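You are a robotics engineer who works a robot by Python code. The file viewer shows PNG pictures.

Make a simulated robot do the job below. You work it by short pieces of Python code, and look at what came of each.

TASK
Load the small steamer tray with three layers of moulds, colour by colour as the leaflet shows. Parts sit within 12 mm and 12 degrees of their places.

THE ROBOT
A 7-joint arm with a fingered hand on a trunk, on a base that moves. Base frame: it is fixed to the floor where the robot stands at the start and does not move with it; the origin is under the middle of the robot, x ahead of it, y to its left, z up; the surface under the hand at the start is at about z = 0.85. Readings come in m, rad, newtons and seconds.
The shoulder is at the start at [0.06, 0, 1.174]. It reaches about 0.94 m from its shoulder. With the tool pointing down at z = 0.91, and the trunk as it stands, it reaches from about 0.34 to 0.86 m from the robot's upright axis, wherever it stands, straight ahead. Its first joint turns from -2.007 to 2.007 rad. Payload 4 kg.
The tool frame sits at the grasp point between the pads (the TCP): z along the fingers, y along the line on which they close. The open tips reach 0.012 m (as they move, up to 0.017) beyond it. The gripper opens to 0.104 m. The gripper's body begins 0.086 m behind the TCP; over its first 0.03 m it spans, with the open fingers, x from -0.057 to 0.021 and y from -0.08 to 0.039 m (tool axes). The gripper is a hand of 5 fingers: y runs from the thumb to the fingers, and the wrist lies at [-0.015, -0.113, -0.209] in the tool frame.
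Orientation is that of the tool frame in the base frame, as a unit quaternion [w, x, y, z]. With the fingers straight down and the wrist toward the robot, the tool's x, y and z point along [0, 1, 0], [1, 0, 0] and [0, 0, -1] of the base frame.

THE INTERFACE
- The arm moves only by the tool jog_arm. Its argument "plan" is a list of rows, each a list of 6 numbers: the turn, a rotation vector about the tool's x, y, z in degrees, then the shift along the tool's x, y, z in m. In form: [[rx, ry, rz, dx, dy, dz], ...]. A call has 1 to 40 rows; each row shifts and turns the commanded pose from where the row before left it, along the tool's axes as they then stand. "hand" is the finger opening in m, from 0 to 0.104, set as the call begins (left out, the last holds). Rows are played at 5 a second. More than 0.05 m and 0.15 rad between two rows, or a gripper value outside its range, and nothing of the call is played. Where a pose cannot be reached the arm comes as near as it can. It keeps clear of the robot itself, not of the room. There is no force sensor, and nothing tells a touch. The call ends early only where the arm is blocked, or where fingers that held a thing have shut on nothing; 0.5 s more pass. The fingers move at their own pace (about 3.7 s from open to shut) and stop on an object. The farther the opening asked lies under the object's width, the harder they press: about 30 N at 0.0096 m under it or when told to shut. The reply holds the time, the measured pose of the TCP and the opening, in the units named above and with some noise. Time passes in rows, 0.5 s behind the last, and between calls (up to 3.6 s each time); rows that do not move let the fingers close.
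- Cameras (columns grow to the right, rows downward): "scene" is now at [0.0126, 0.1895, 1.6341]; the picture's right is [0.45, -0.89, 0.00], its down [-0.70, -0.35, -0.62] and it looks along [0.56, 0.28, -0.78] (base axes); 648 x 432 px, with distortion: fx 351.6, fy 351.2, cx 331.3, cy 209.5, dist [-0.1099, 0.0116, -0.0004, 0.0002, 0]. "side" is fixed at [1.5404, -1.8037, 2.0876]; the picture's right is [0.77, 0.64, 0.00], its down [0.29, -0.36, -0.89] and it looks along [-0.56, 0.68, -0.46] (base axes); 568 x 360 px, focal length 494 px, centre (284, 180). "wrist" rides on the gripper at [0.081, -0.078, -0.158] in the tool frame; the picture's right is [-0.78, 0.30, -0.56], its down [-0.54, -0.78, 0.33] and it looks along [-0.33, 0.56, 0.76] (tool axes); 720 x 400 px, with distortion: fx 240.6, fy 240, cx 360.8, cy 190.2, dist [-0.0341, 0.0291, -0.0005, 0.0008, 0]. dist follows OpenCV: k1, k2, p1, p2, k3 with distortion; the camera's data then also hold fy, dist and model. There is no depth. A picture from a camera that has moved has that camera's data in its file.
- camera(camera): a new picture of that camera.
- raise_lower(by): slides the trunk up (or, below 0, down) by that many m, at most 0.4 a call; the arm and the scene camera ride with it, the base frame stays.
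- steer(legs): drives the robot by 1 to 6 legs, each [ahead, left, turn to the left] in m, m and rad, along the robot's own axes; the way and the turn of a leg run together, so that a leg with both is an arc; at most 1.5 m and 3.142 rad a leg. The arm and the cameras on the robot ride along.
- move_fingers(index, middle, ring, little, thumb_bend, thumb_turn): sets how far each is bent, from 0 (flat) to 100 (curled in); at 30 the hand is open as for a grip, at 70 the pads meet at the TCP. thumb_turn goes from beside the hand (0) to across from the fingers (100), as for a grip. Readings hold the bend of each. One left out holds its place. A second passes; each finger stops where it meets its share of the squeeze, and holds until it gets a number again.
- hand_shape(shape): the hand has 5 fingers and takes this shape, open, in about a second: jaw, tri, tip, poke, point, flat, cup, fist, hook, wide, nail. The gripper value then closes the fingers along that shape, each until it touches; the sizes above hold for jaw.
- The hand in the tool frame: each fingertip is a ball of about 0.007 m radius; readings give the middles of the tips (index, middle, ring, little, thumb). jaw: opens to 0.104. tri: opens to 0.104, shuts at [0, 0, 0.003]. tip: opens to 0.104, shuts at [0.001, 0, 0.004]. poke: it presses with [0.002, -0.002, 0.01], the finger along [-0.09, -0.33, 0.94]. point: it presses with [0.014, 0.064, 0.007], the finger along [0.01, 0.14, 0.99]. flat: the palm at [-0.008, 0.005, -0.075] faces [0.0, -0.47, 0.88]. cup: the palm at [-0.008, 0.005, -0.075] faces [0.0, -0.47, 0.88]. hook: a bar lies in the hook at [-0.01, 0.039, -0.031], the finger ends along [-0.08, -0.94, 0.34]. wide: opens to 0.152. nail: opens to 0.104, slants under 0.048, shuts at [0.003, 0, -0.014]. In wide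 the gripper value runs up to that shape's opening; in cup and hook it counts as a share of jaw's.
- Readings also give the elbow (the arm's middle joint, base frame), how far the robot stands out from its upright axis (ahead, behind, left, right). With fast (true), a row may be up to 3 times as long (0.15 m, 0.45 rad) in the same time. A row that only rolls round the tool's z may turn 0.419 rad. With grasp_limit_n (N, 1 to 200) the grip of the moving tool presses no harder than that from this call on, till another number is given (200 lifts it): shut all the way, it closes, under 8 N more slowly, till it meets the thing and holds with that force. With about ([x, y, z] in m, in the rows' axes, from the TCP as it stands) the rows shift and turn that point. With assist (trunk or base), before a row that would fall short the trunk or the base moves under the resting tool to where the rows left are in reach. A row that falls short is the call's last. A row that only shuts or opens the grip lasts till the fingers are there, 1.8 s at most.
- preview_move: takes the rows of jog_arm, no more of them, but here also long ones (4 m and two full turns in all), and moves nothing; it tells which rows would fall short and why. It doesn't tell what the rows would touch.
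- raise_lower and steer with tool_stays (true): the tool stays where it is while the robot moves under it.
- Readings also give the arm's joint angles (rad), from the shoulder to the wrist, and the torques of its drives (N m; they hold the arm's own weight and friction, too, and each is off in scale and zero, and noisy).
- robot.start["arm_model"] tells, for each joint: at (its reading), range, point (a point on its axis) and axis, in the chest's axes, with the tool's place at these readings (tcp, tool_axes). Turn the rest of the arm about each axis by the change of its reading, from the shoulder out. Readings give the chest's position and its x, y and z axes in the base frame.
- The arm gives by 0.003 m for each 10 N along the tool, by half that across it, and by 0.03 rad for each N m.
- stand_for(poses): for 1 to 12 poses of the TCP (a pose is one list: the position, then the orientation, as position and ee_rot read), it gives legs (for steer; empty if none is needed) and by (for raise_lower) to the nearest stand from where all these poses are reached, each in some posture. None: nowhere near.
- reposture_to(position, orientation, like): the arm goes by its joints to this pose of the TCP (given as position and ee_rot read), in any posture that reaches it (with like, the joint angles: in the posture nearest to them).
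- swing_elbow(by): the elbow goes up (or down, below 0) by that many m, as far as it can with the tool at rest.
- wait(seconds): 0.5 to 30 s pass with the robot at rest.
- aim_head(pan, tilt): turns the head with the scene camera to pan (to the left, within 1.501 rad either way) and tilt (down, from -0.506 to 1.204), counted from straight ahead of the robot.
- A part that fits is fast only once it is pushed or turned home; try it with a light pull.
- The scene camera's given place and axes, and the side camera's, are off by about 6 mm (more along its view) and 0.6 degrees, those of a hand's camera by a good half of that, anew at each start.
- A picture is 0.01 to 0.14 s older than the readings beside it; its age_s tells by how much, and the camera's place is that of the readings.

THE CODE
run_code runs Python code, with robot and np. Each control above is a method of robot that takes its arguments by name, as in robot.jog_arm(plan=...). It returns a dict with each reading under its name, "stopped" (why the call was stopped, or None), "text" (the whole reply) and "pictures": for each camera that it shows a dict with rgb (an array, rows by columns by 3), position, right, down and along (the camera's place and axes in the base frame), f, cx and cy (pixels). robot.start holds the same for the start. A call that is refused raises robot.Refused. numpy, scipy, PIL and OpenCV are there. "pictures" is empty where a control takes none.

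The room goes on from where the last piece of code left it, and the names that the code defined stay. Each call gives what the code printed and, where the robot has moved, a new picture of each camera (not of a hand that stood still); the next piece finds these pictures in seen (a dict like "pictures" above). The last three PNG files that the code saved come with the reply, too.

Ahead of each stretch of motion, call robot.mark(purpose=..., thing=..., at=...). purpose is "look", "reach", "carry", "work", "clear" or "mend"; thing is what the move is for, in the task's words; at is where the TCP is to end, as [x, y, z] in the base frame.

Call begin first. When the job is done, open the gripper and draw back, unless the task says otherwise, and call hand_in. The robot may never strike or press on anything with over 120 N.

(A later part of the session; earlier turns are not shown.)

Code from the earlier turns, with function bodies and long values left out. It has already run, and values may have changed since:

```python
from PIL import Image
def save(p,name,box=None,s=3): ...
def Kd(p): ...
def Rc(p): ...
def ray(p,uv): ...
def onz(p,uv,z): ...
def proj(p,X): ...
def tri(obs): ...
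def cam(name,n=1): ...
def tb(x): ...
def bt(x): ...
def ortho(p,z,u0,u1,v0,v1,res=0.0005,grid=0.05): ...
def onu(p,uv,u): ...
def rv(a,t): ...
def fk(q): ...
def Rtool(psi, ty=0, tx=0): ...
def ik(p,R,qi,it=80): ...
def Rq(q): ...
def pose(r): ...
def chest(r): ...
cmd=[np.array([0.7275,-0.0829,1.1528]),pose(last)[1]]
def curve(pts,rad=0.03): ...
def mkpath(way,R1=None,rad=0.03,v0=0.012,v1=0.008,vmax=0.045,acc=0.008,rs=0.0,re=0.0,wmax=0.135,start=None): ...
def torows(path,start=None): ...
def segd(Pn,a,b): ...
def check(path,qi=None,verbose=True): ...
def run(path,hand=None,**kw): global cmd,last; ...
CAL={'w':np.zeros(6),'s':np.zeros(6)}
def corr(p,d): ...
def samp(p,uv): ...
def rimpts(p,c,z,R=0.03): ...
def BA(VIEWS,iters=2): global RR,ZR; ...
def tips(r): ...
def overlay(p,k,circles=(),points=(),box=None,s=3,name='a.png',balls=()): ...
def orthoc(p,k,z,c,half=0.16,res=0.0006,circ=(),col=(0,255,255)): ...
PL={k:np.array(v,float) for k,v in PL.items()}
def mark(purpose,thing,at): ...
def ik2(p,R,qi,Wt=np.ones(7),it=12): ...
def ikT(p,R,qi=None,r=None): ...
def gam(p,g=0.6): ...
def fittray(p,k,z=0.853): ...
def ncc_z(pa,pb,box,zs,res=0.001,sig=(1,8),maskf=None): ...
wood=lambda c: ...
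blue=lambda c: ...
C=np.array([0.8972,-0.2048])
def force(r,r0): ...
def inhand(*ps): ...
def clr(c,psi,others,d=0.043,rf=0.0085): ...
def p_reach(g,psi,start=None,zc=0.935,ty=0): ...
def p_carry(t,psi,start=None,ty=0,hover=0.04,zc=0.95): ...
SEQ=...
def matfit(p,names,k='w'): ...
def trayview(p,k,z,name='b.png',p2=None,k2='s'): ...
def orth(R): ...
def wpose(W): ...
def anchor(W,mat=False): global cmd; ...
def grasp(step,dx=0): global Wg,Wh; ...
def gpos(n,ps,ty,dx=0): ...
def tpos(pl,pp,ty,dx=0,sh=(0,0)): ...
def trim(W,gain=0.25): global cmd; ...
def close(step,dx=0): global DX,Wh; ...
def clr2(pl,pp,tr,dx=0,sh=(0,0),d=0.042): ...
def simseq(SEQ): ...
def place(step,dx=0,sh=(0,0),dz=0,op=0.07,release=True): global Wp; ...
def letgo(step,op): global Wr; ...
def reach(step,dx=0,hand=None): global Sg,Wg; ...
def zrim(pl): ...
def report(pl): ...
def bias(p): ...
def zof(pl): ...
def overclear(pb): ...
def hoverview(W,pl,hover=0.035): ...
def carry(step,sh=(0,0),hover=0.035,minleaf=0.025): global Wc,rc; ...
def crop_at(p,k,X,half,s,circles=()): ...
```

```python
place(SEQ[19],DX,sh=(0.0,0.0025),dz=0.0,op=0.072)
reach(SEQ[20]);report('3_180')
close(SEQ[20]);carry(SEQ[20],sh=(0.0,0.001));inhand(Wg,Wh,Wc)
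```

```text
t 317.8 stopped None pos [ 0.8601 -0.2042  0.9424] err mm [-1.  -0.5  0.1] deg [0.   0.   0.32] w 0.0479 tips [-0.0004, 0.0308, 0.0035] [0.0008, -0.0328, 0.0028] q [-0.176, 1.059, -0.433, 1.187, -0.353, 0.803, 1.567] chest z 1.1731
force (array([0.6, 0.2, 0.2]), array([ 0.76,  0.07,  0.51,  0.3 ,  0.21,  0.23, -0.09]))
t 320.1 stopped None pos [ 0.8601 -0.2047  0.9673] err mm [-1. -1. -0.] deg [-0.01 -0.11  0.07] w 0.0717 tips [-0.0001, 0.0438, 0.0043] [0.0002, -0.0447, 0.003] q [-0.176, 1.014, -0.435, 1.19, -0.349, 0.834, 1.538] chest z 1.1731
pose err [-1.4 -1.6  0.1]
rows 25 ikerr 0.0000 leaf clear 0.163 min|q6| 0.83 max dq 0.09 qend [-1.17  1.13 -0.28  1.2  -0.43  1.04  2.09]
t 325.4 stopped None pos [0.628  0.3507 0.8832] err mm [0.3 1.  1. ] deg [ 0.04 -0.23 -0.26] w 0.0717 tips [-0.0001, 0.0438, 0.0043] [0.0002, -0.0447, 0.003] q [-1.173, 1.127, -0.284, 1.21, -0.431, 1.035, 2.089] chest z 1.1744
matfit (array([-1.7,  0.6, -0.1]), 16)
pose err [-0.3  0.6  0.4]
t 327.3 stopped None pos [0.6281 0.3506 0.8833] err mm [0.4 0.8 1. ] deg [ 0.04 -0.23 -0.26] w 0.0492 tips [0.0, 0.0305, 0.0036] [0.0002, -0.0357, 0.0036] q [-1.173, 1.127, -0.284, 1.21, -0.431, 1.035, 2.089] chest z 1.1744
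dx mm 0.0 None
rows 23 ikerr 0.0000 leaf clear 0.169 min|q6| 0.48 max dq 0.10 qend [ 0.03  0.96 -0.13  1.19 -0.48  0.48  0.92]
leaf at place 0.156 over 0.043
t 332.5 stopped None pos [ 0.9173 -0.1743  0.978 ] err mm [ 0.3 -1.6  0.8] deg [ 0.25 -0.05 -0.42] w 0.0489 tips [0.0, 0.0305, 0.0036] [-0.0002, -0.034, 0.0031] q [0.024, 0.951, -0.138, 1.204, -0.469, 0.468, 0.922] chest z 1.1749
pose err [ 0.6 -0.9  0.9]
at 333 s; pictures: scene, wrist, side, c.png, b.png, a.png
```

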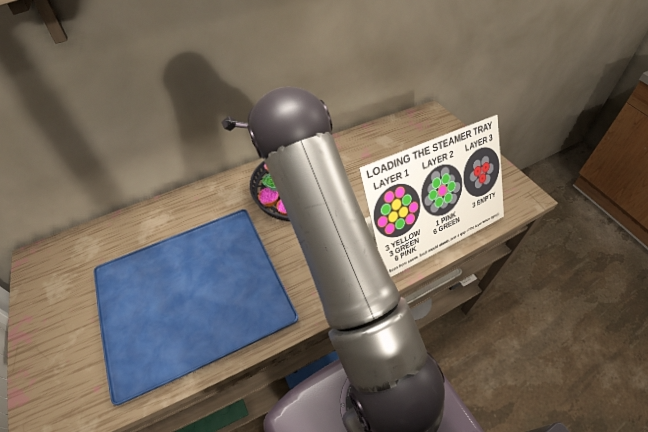

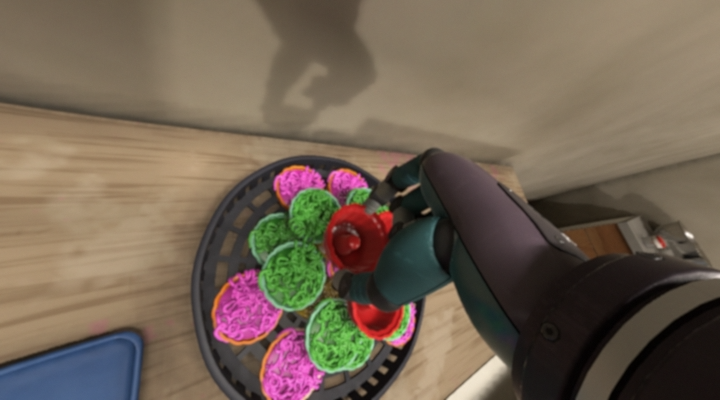

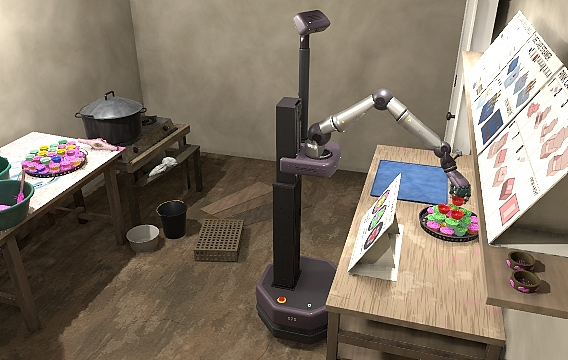

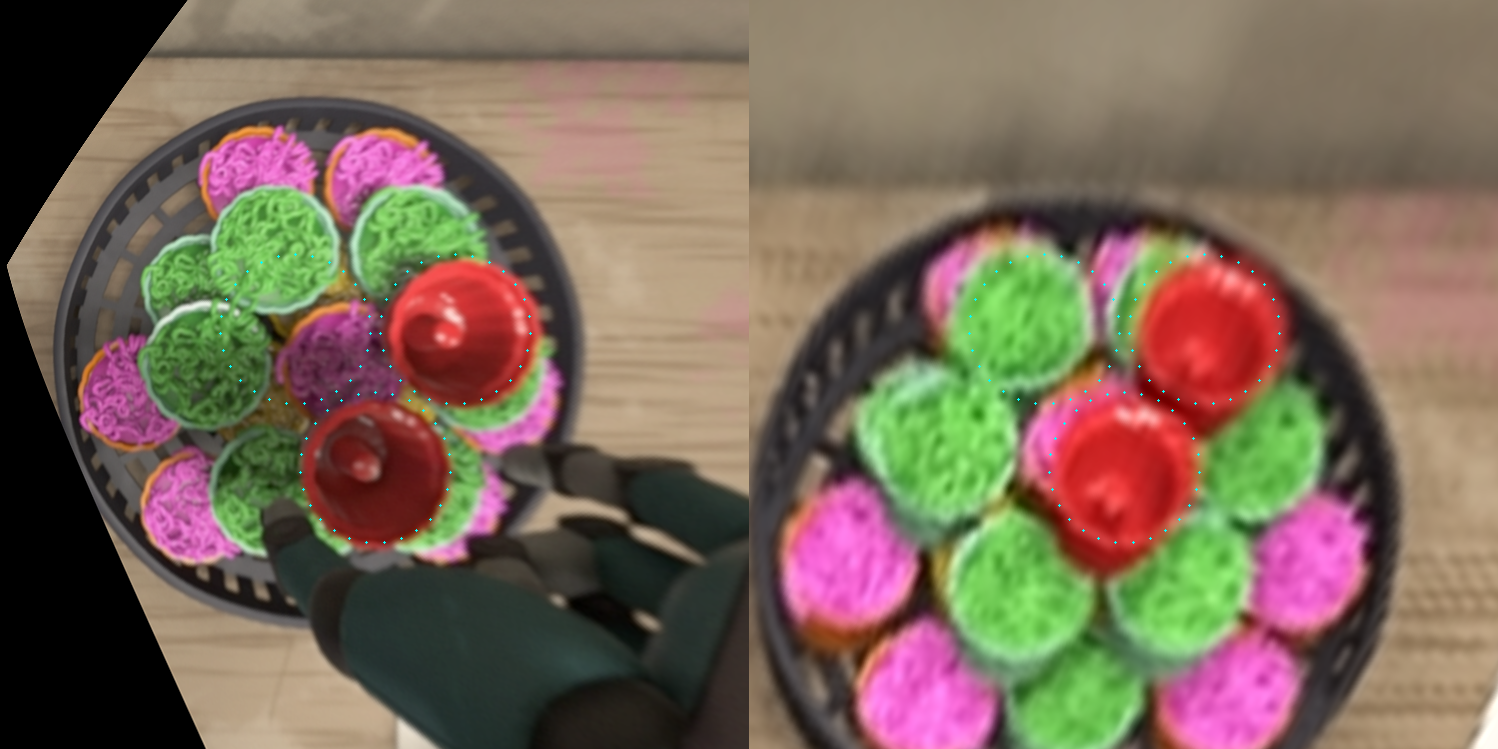

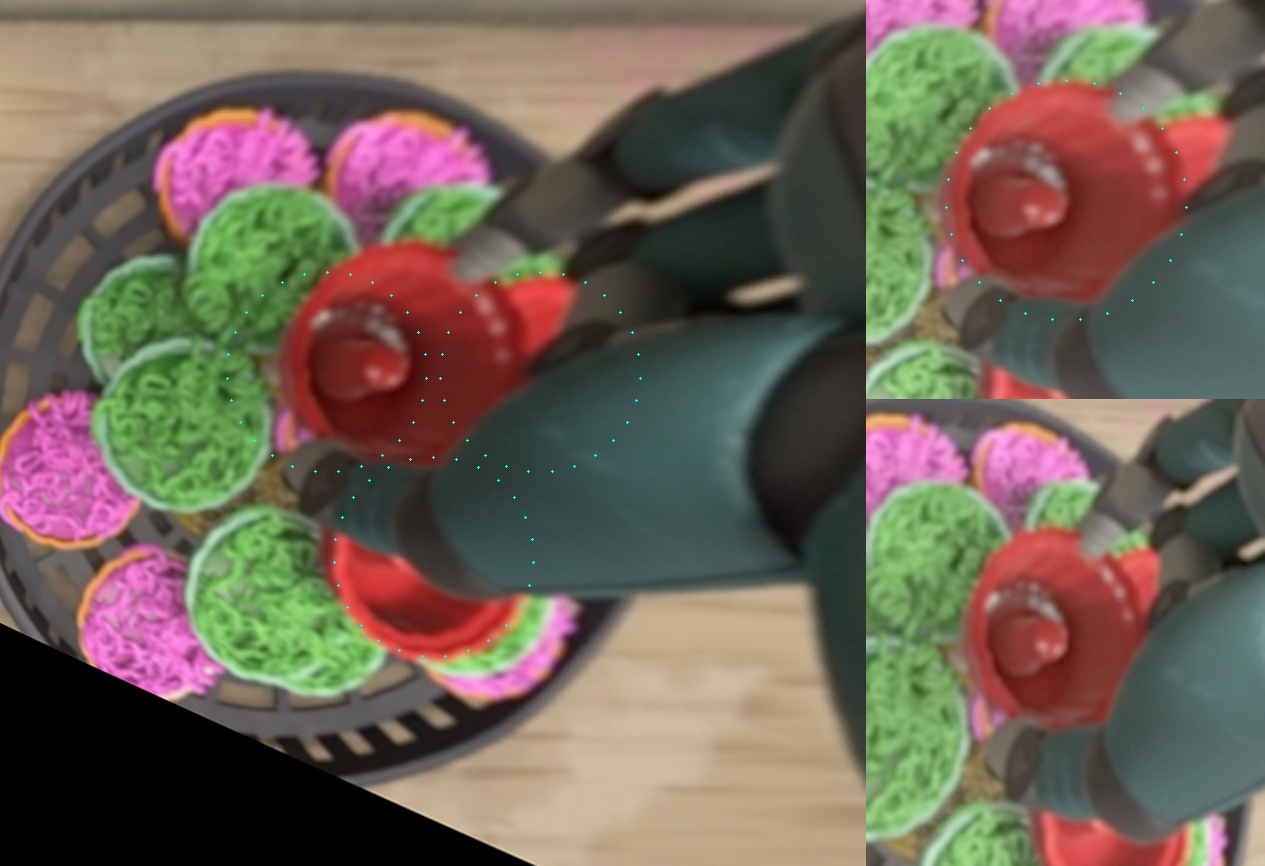

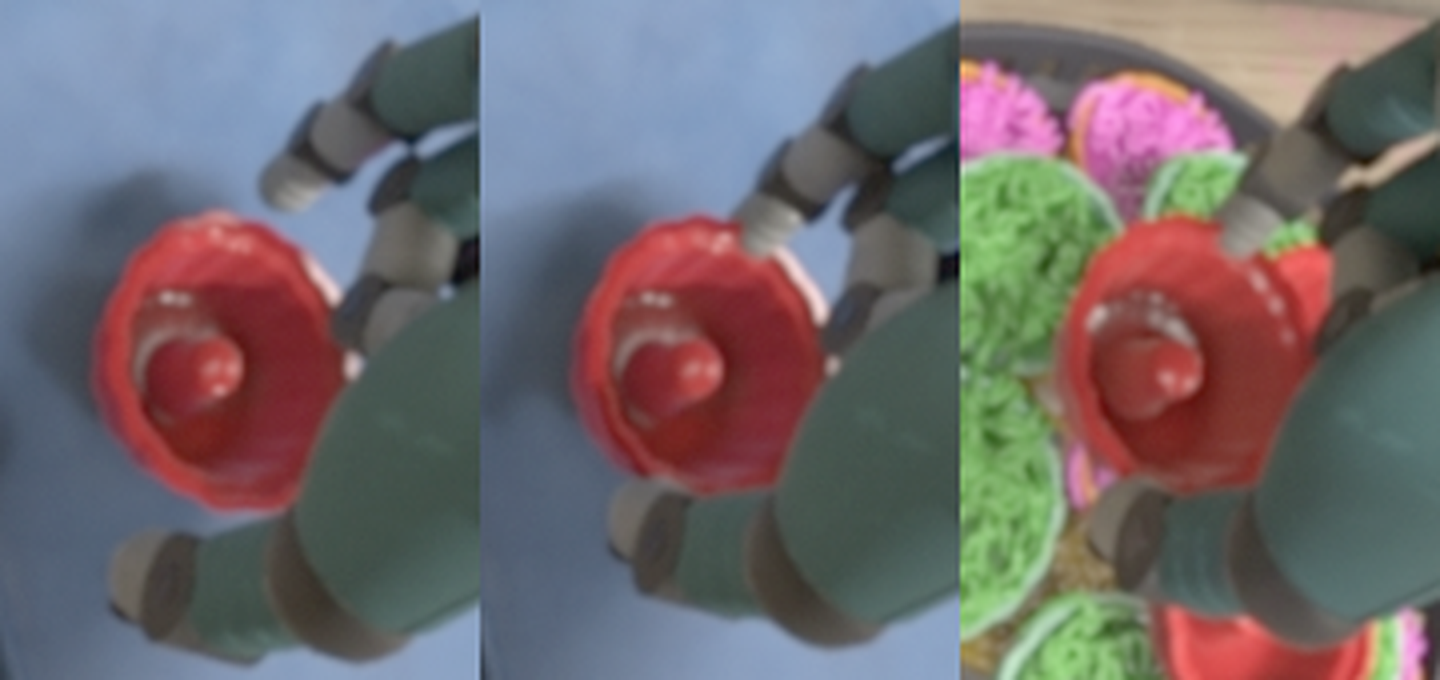

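```python
place(SEQ[20],DX,sh=(0.0,0.001),dz=0.0005,op=0.072)
end=np.array([0.72,0.0,1.06]);mark('clear','steamer tray',end)
pa=mkpath([cmd[0]+[0,0,0.06],end],Rtool(-38),rad=[(0.045,0.08)],v0=0.012,v1=0.008,rs=0.02);check(pa)
r=run(pa,hand=0.104)
Wf=cam('wrist',3);Sf=cam('scene',4);Df=cam('side',3)
def tri3(p,k):
    return np.hstack([orthoc(p,k,z,C,half=0.15,res=0.0006,circ=[(C+v,0.03) for kk,v in PL.items() if abs(zof(kk)-z)<0.012]) for z in (0.88,0.9105,0.941)])
Image.fromarray(np.vstack([tri3(Wf,'w'),tri3(Sf,'s')])).save('a.png')
uv=proj(corr(Wf,CAL['w']),tb(np.r_[C,0.89]))[0].astype(int)
save(Wf,'b.png',(uv[0]-90,max(0,uv[1]-90),uv[0]+90,uv[1]+90),5)
save(Df,'c.png',(410,190,490,250),12)
```

```text
t 334.4 stopped None pos [ 0.9165 -0.1737  0.9432] err mm [-0.6 -1.1  0.5] deg [ 0.25 -0.05 -0.42] w 0.0488 tips [0.0, 0.0305, 0.0036] [-0.0002, -0.034, 0.0031] q [0.005, 1.014, -0.169, 1.201, -0.473, 0.414, 0.958] chest z 1.1749
force (array([ 1.1, -0.2,  0.8]), array([-0.17,  0.85, -0.04,  0.69,  0.16,  0.39, -0.06]))
t 337.0 stopped None pos [ 0.9154 -0.1706  0.9666] err mm [-1.7  2.  -1.1] deg [ 0.25 -0.05 -0.42] w 0.0746 tips [-0.0003, 0.0431, 0.0042] [0.0003, -0.0438, 0.0029] q [0.026, 0.965, -0.127, 1.21, -0.51, 0.456, 0.962] chest z 1.1748
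pose err [-0.6  1.8  0.2]
rows 12 ikerr 0.0000 leaf clear 0.171 min|q6| 0.46 max dq 0.12 qend [-0.6   0.42 -0.35  1.88 -0.72  0.6   1.53]
t 339.9 stopped None pos [0.7226 0.0005 1.0597] err mm [ 2.6  0.5 -0.3] deg [0.19 0.17 0.06] w 0.0905 tips [-0.0002, 0.0582, 0.0022] [0.0, -0.0587, 0.0013] q [-0.62, 0.429, -0.382, 1.871, -0.686, 0.592, 1.496] chest z 1.1744
at 341 s; pictures: scene, wrist, side, a.png, b.png, c.png
```

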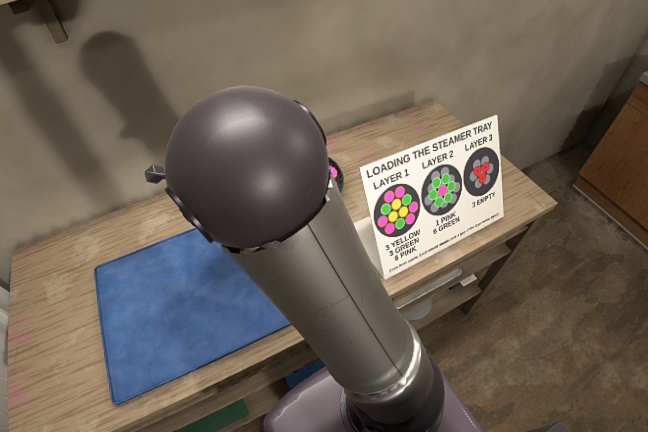

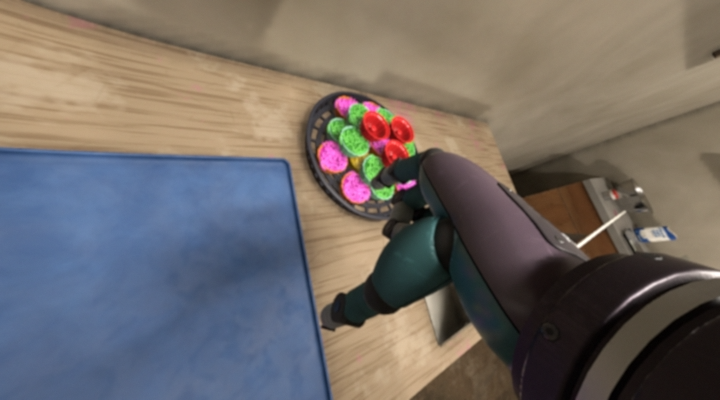

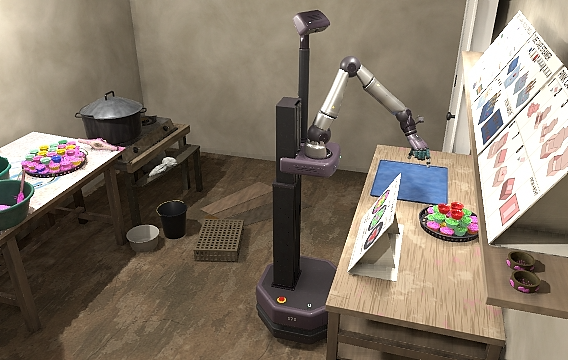

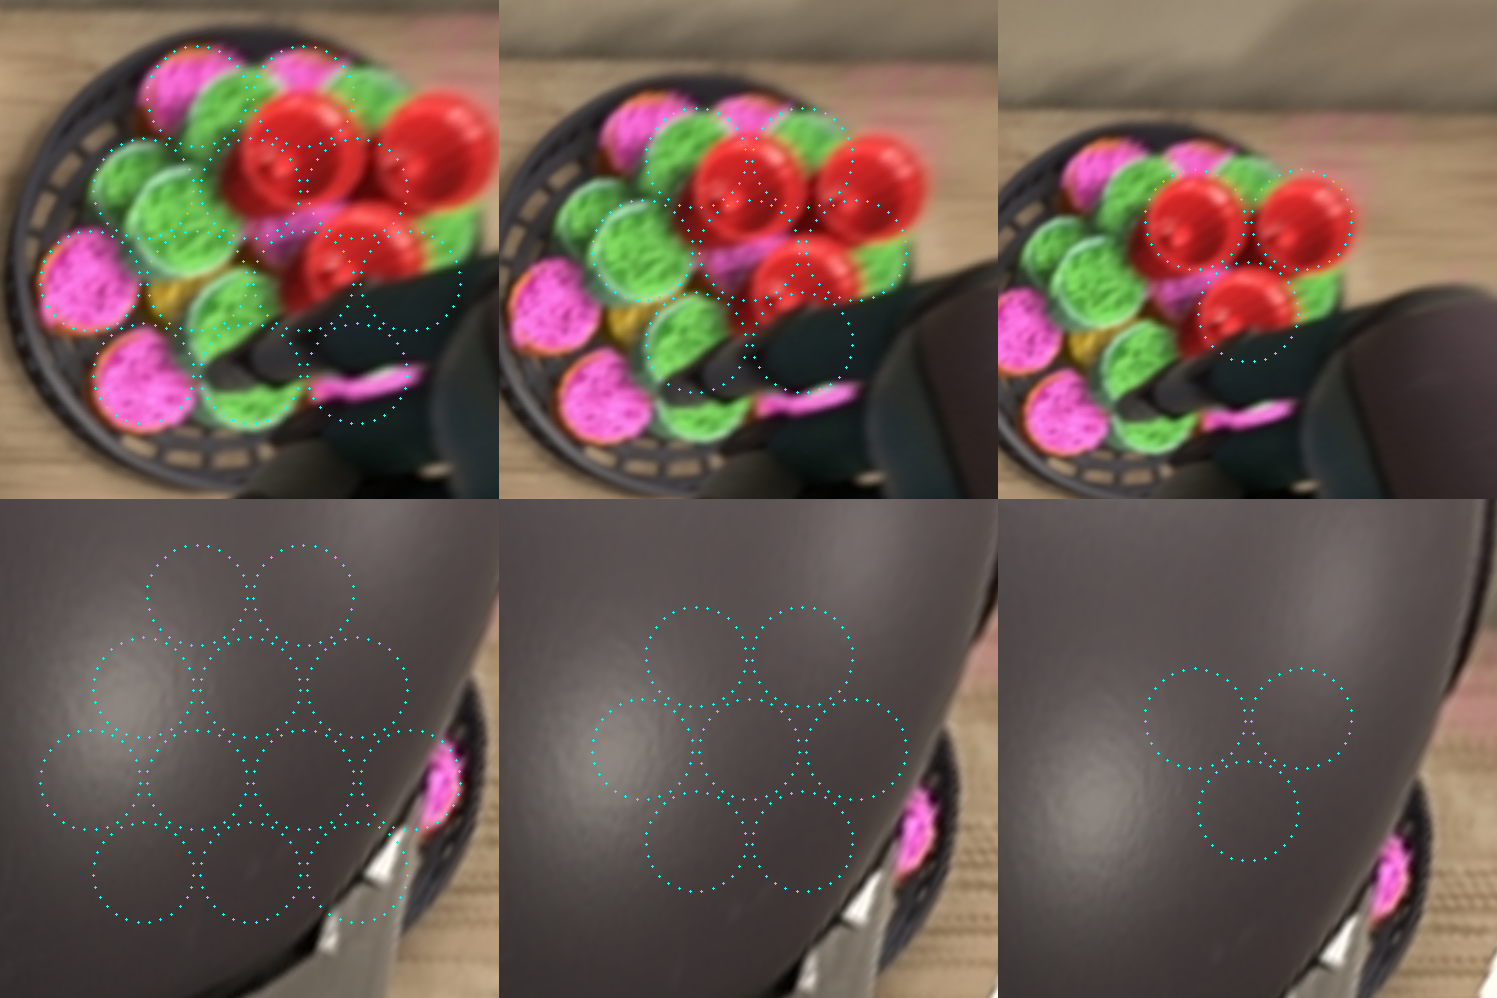

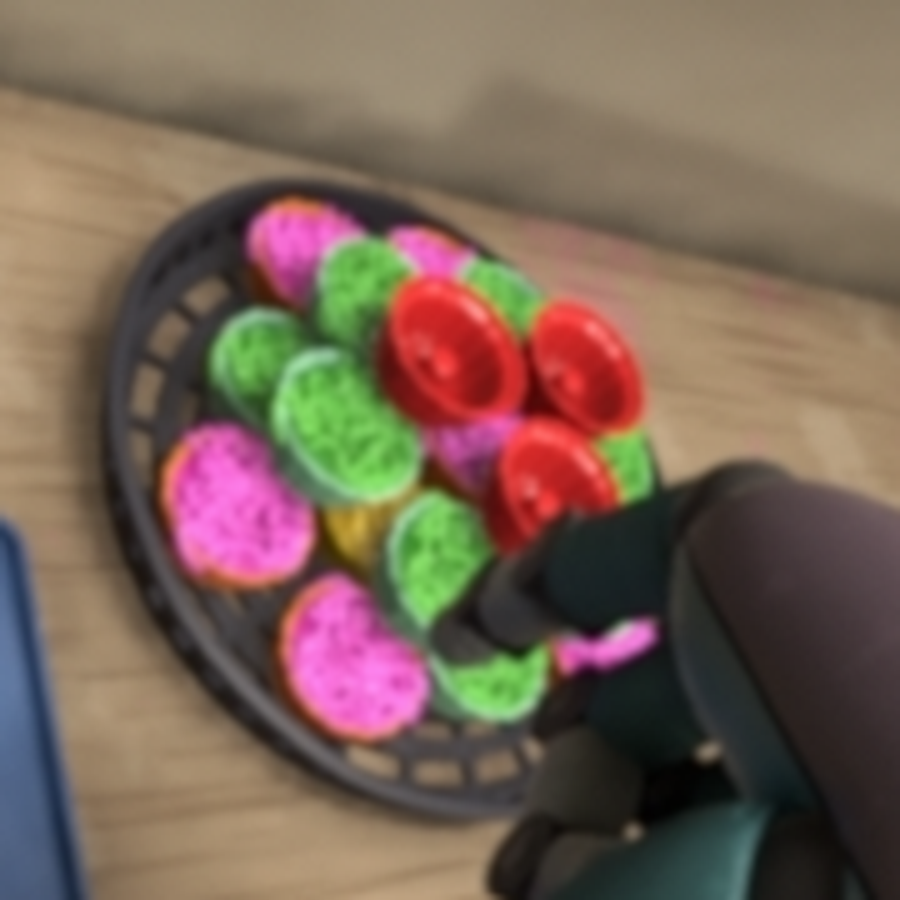

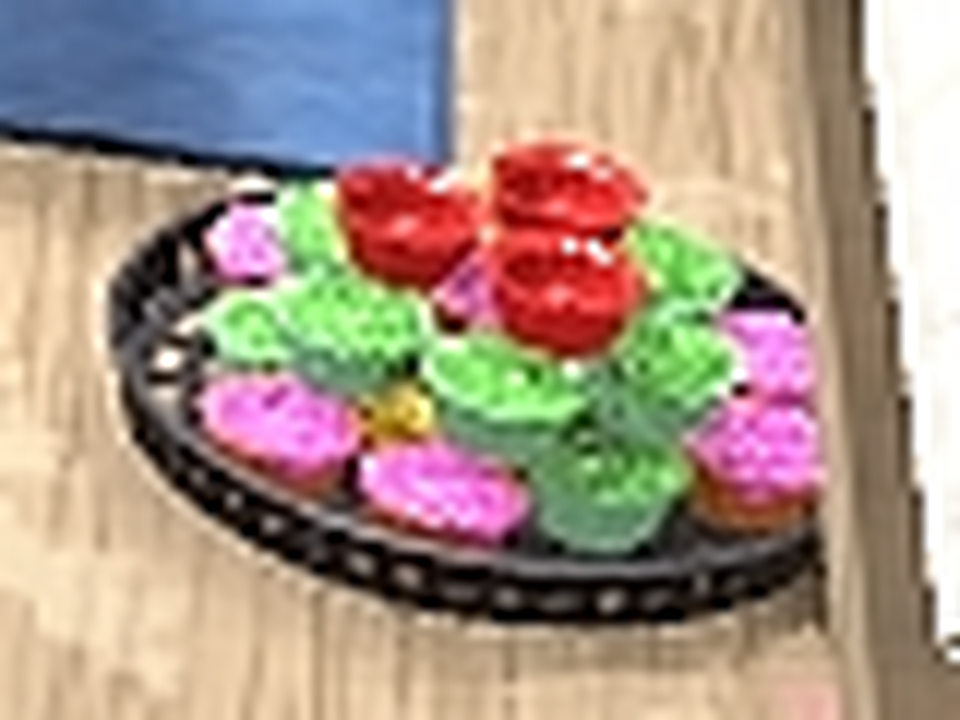

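Request:
hand_in()

```text
Handed in.
```

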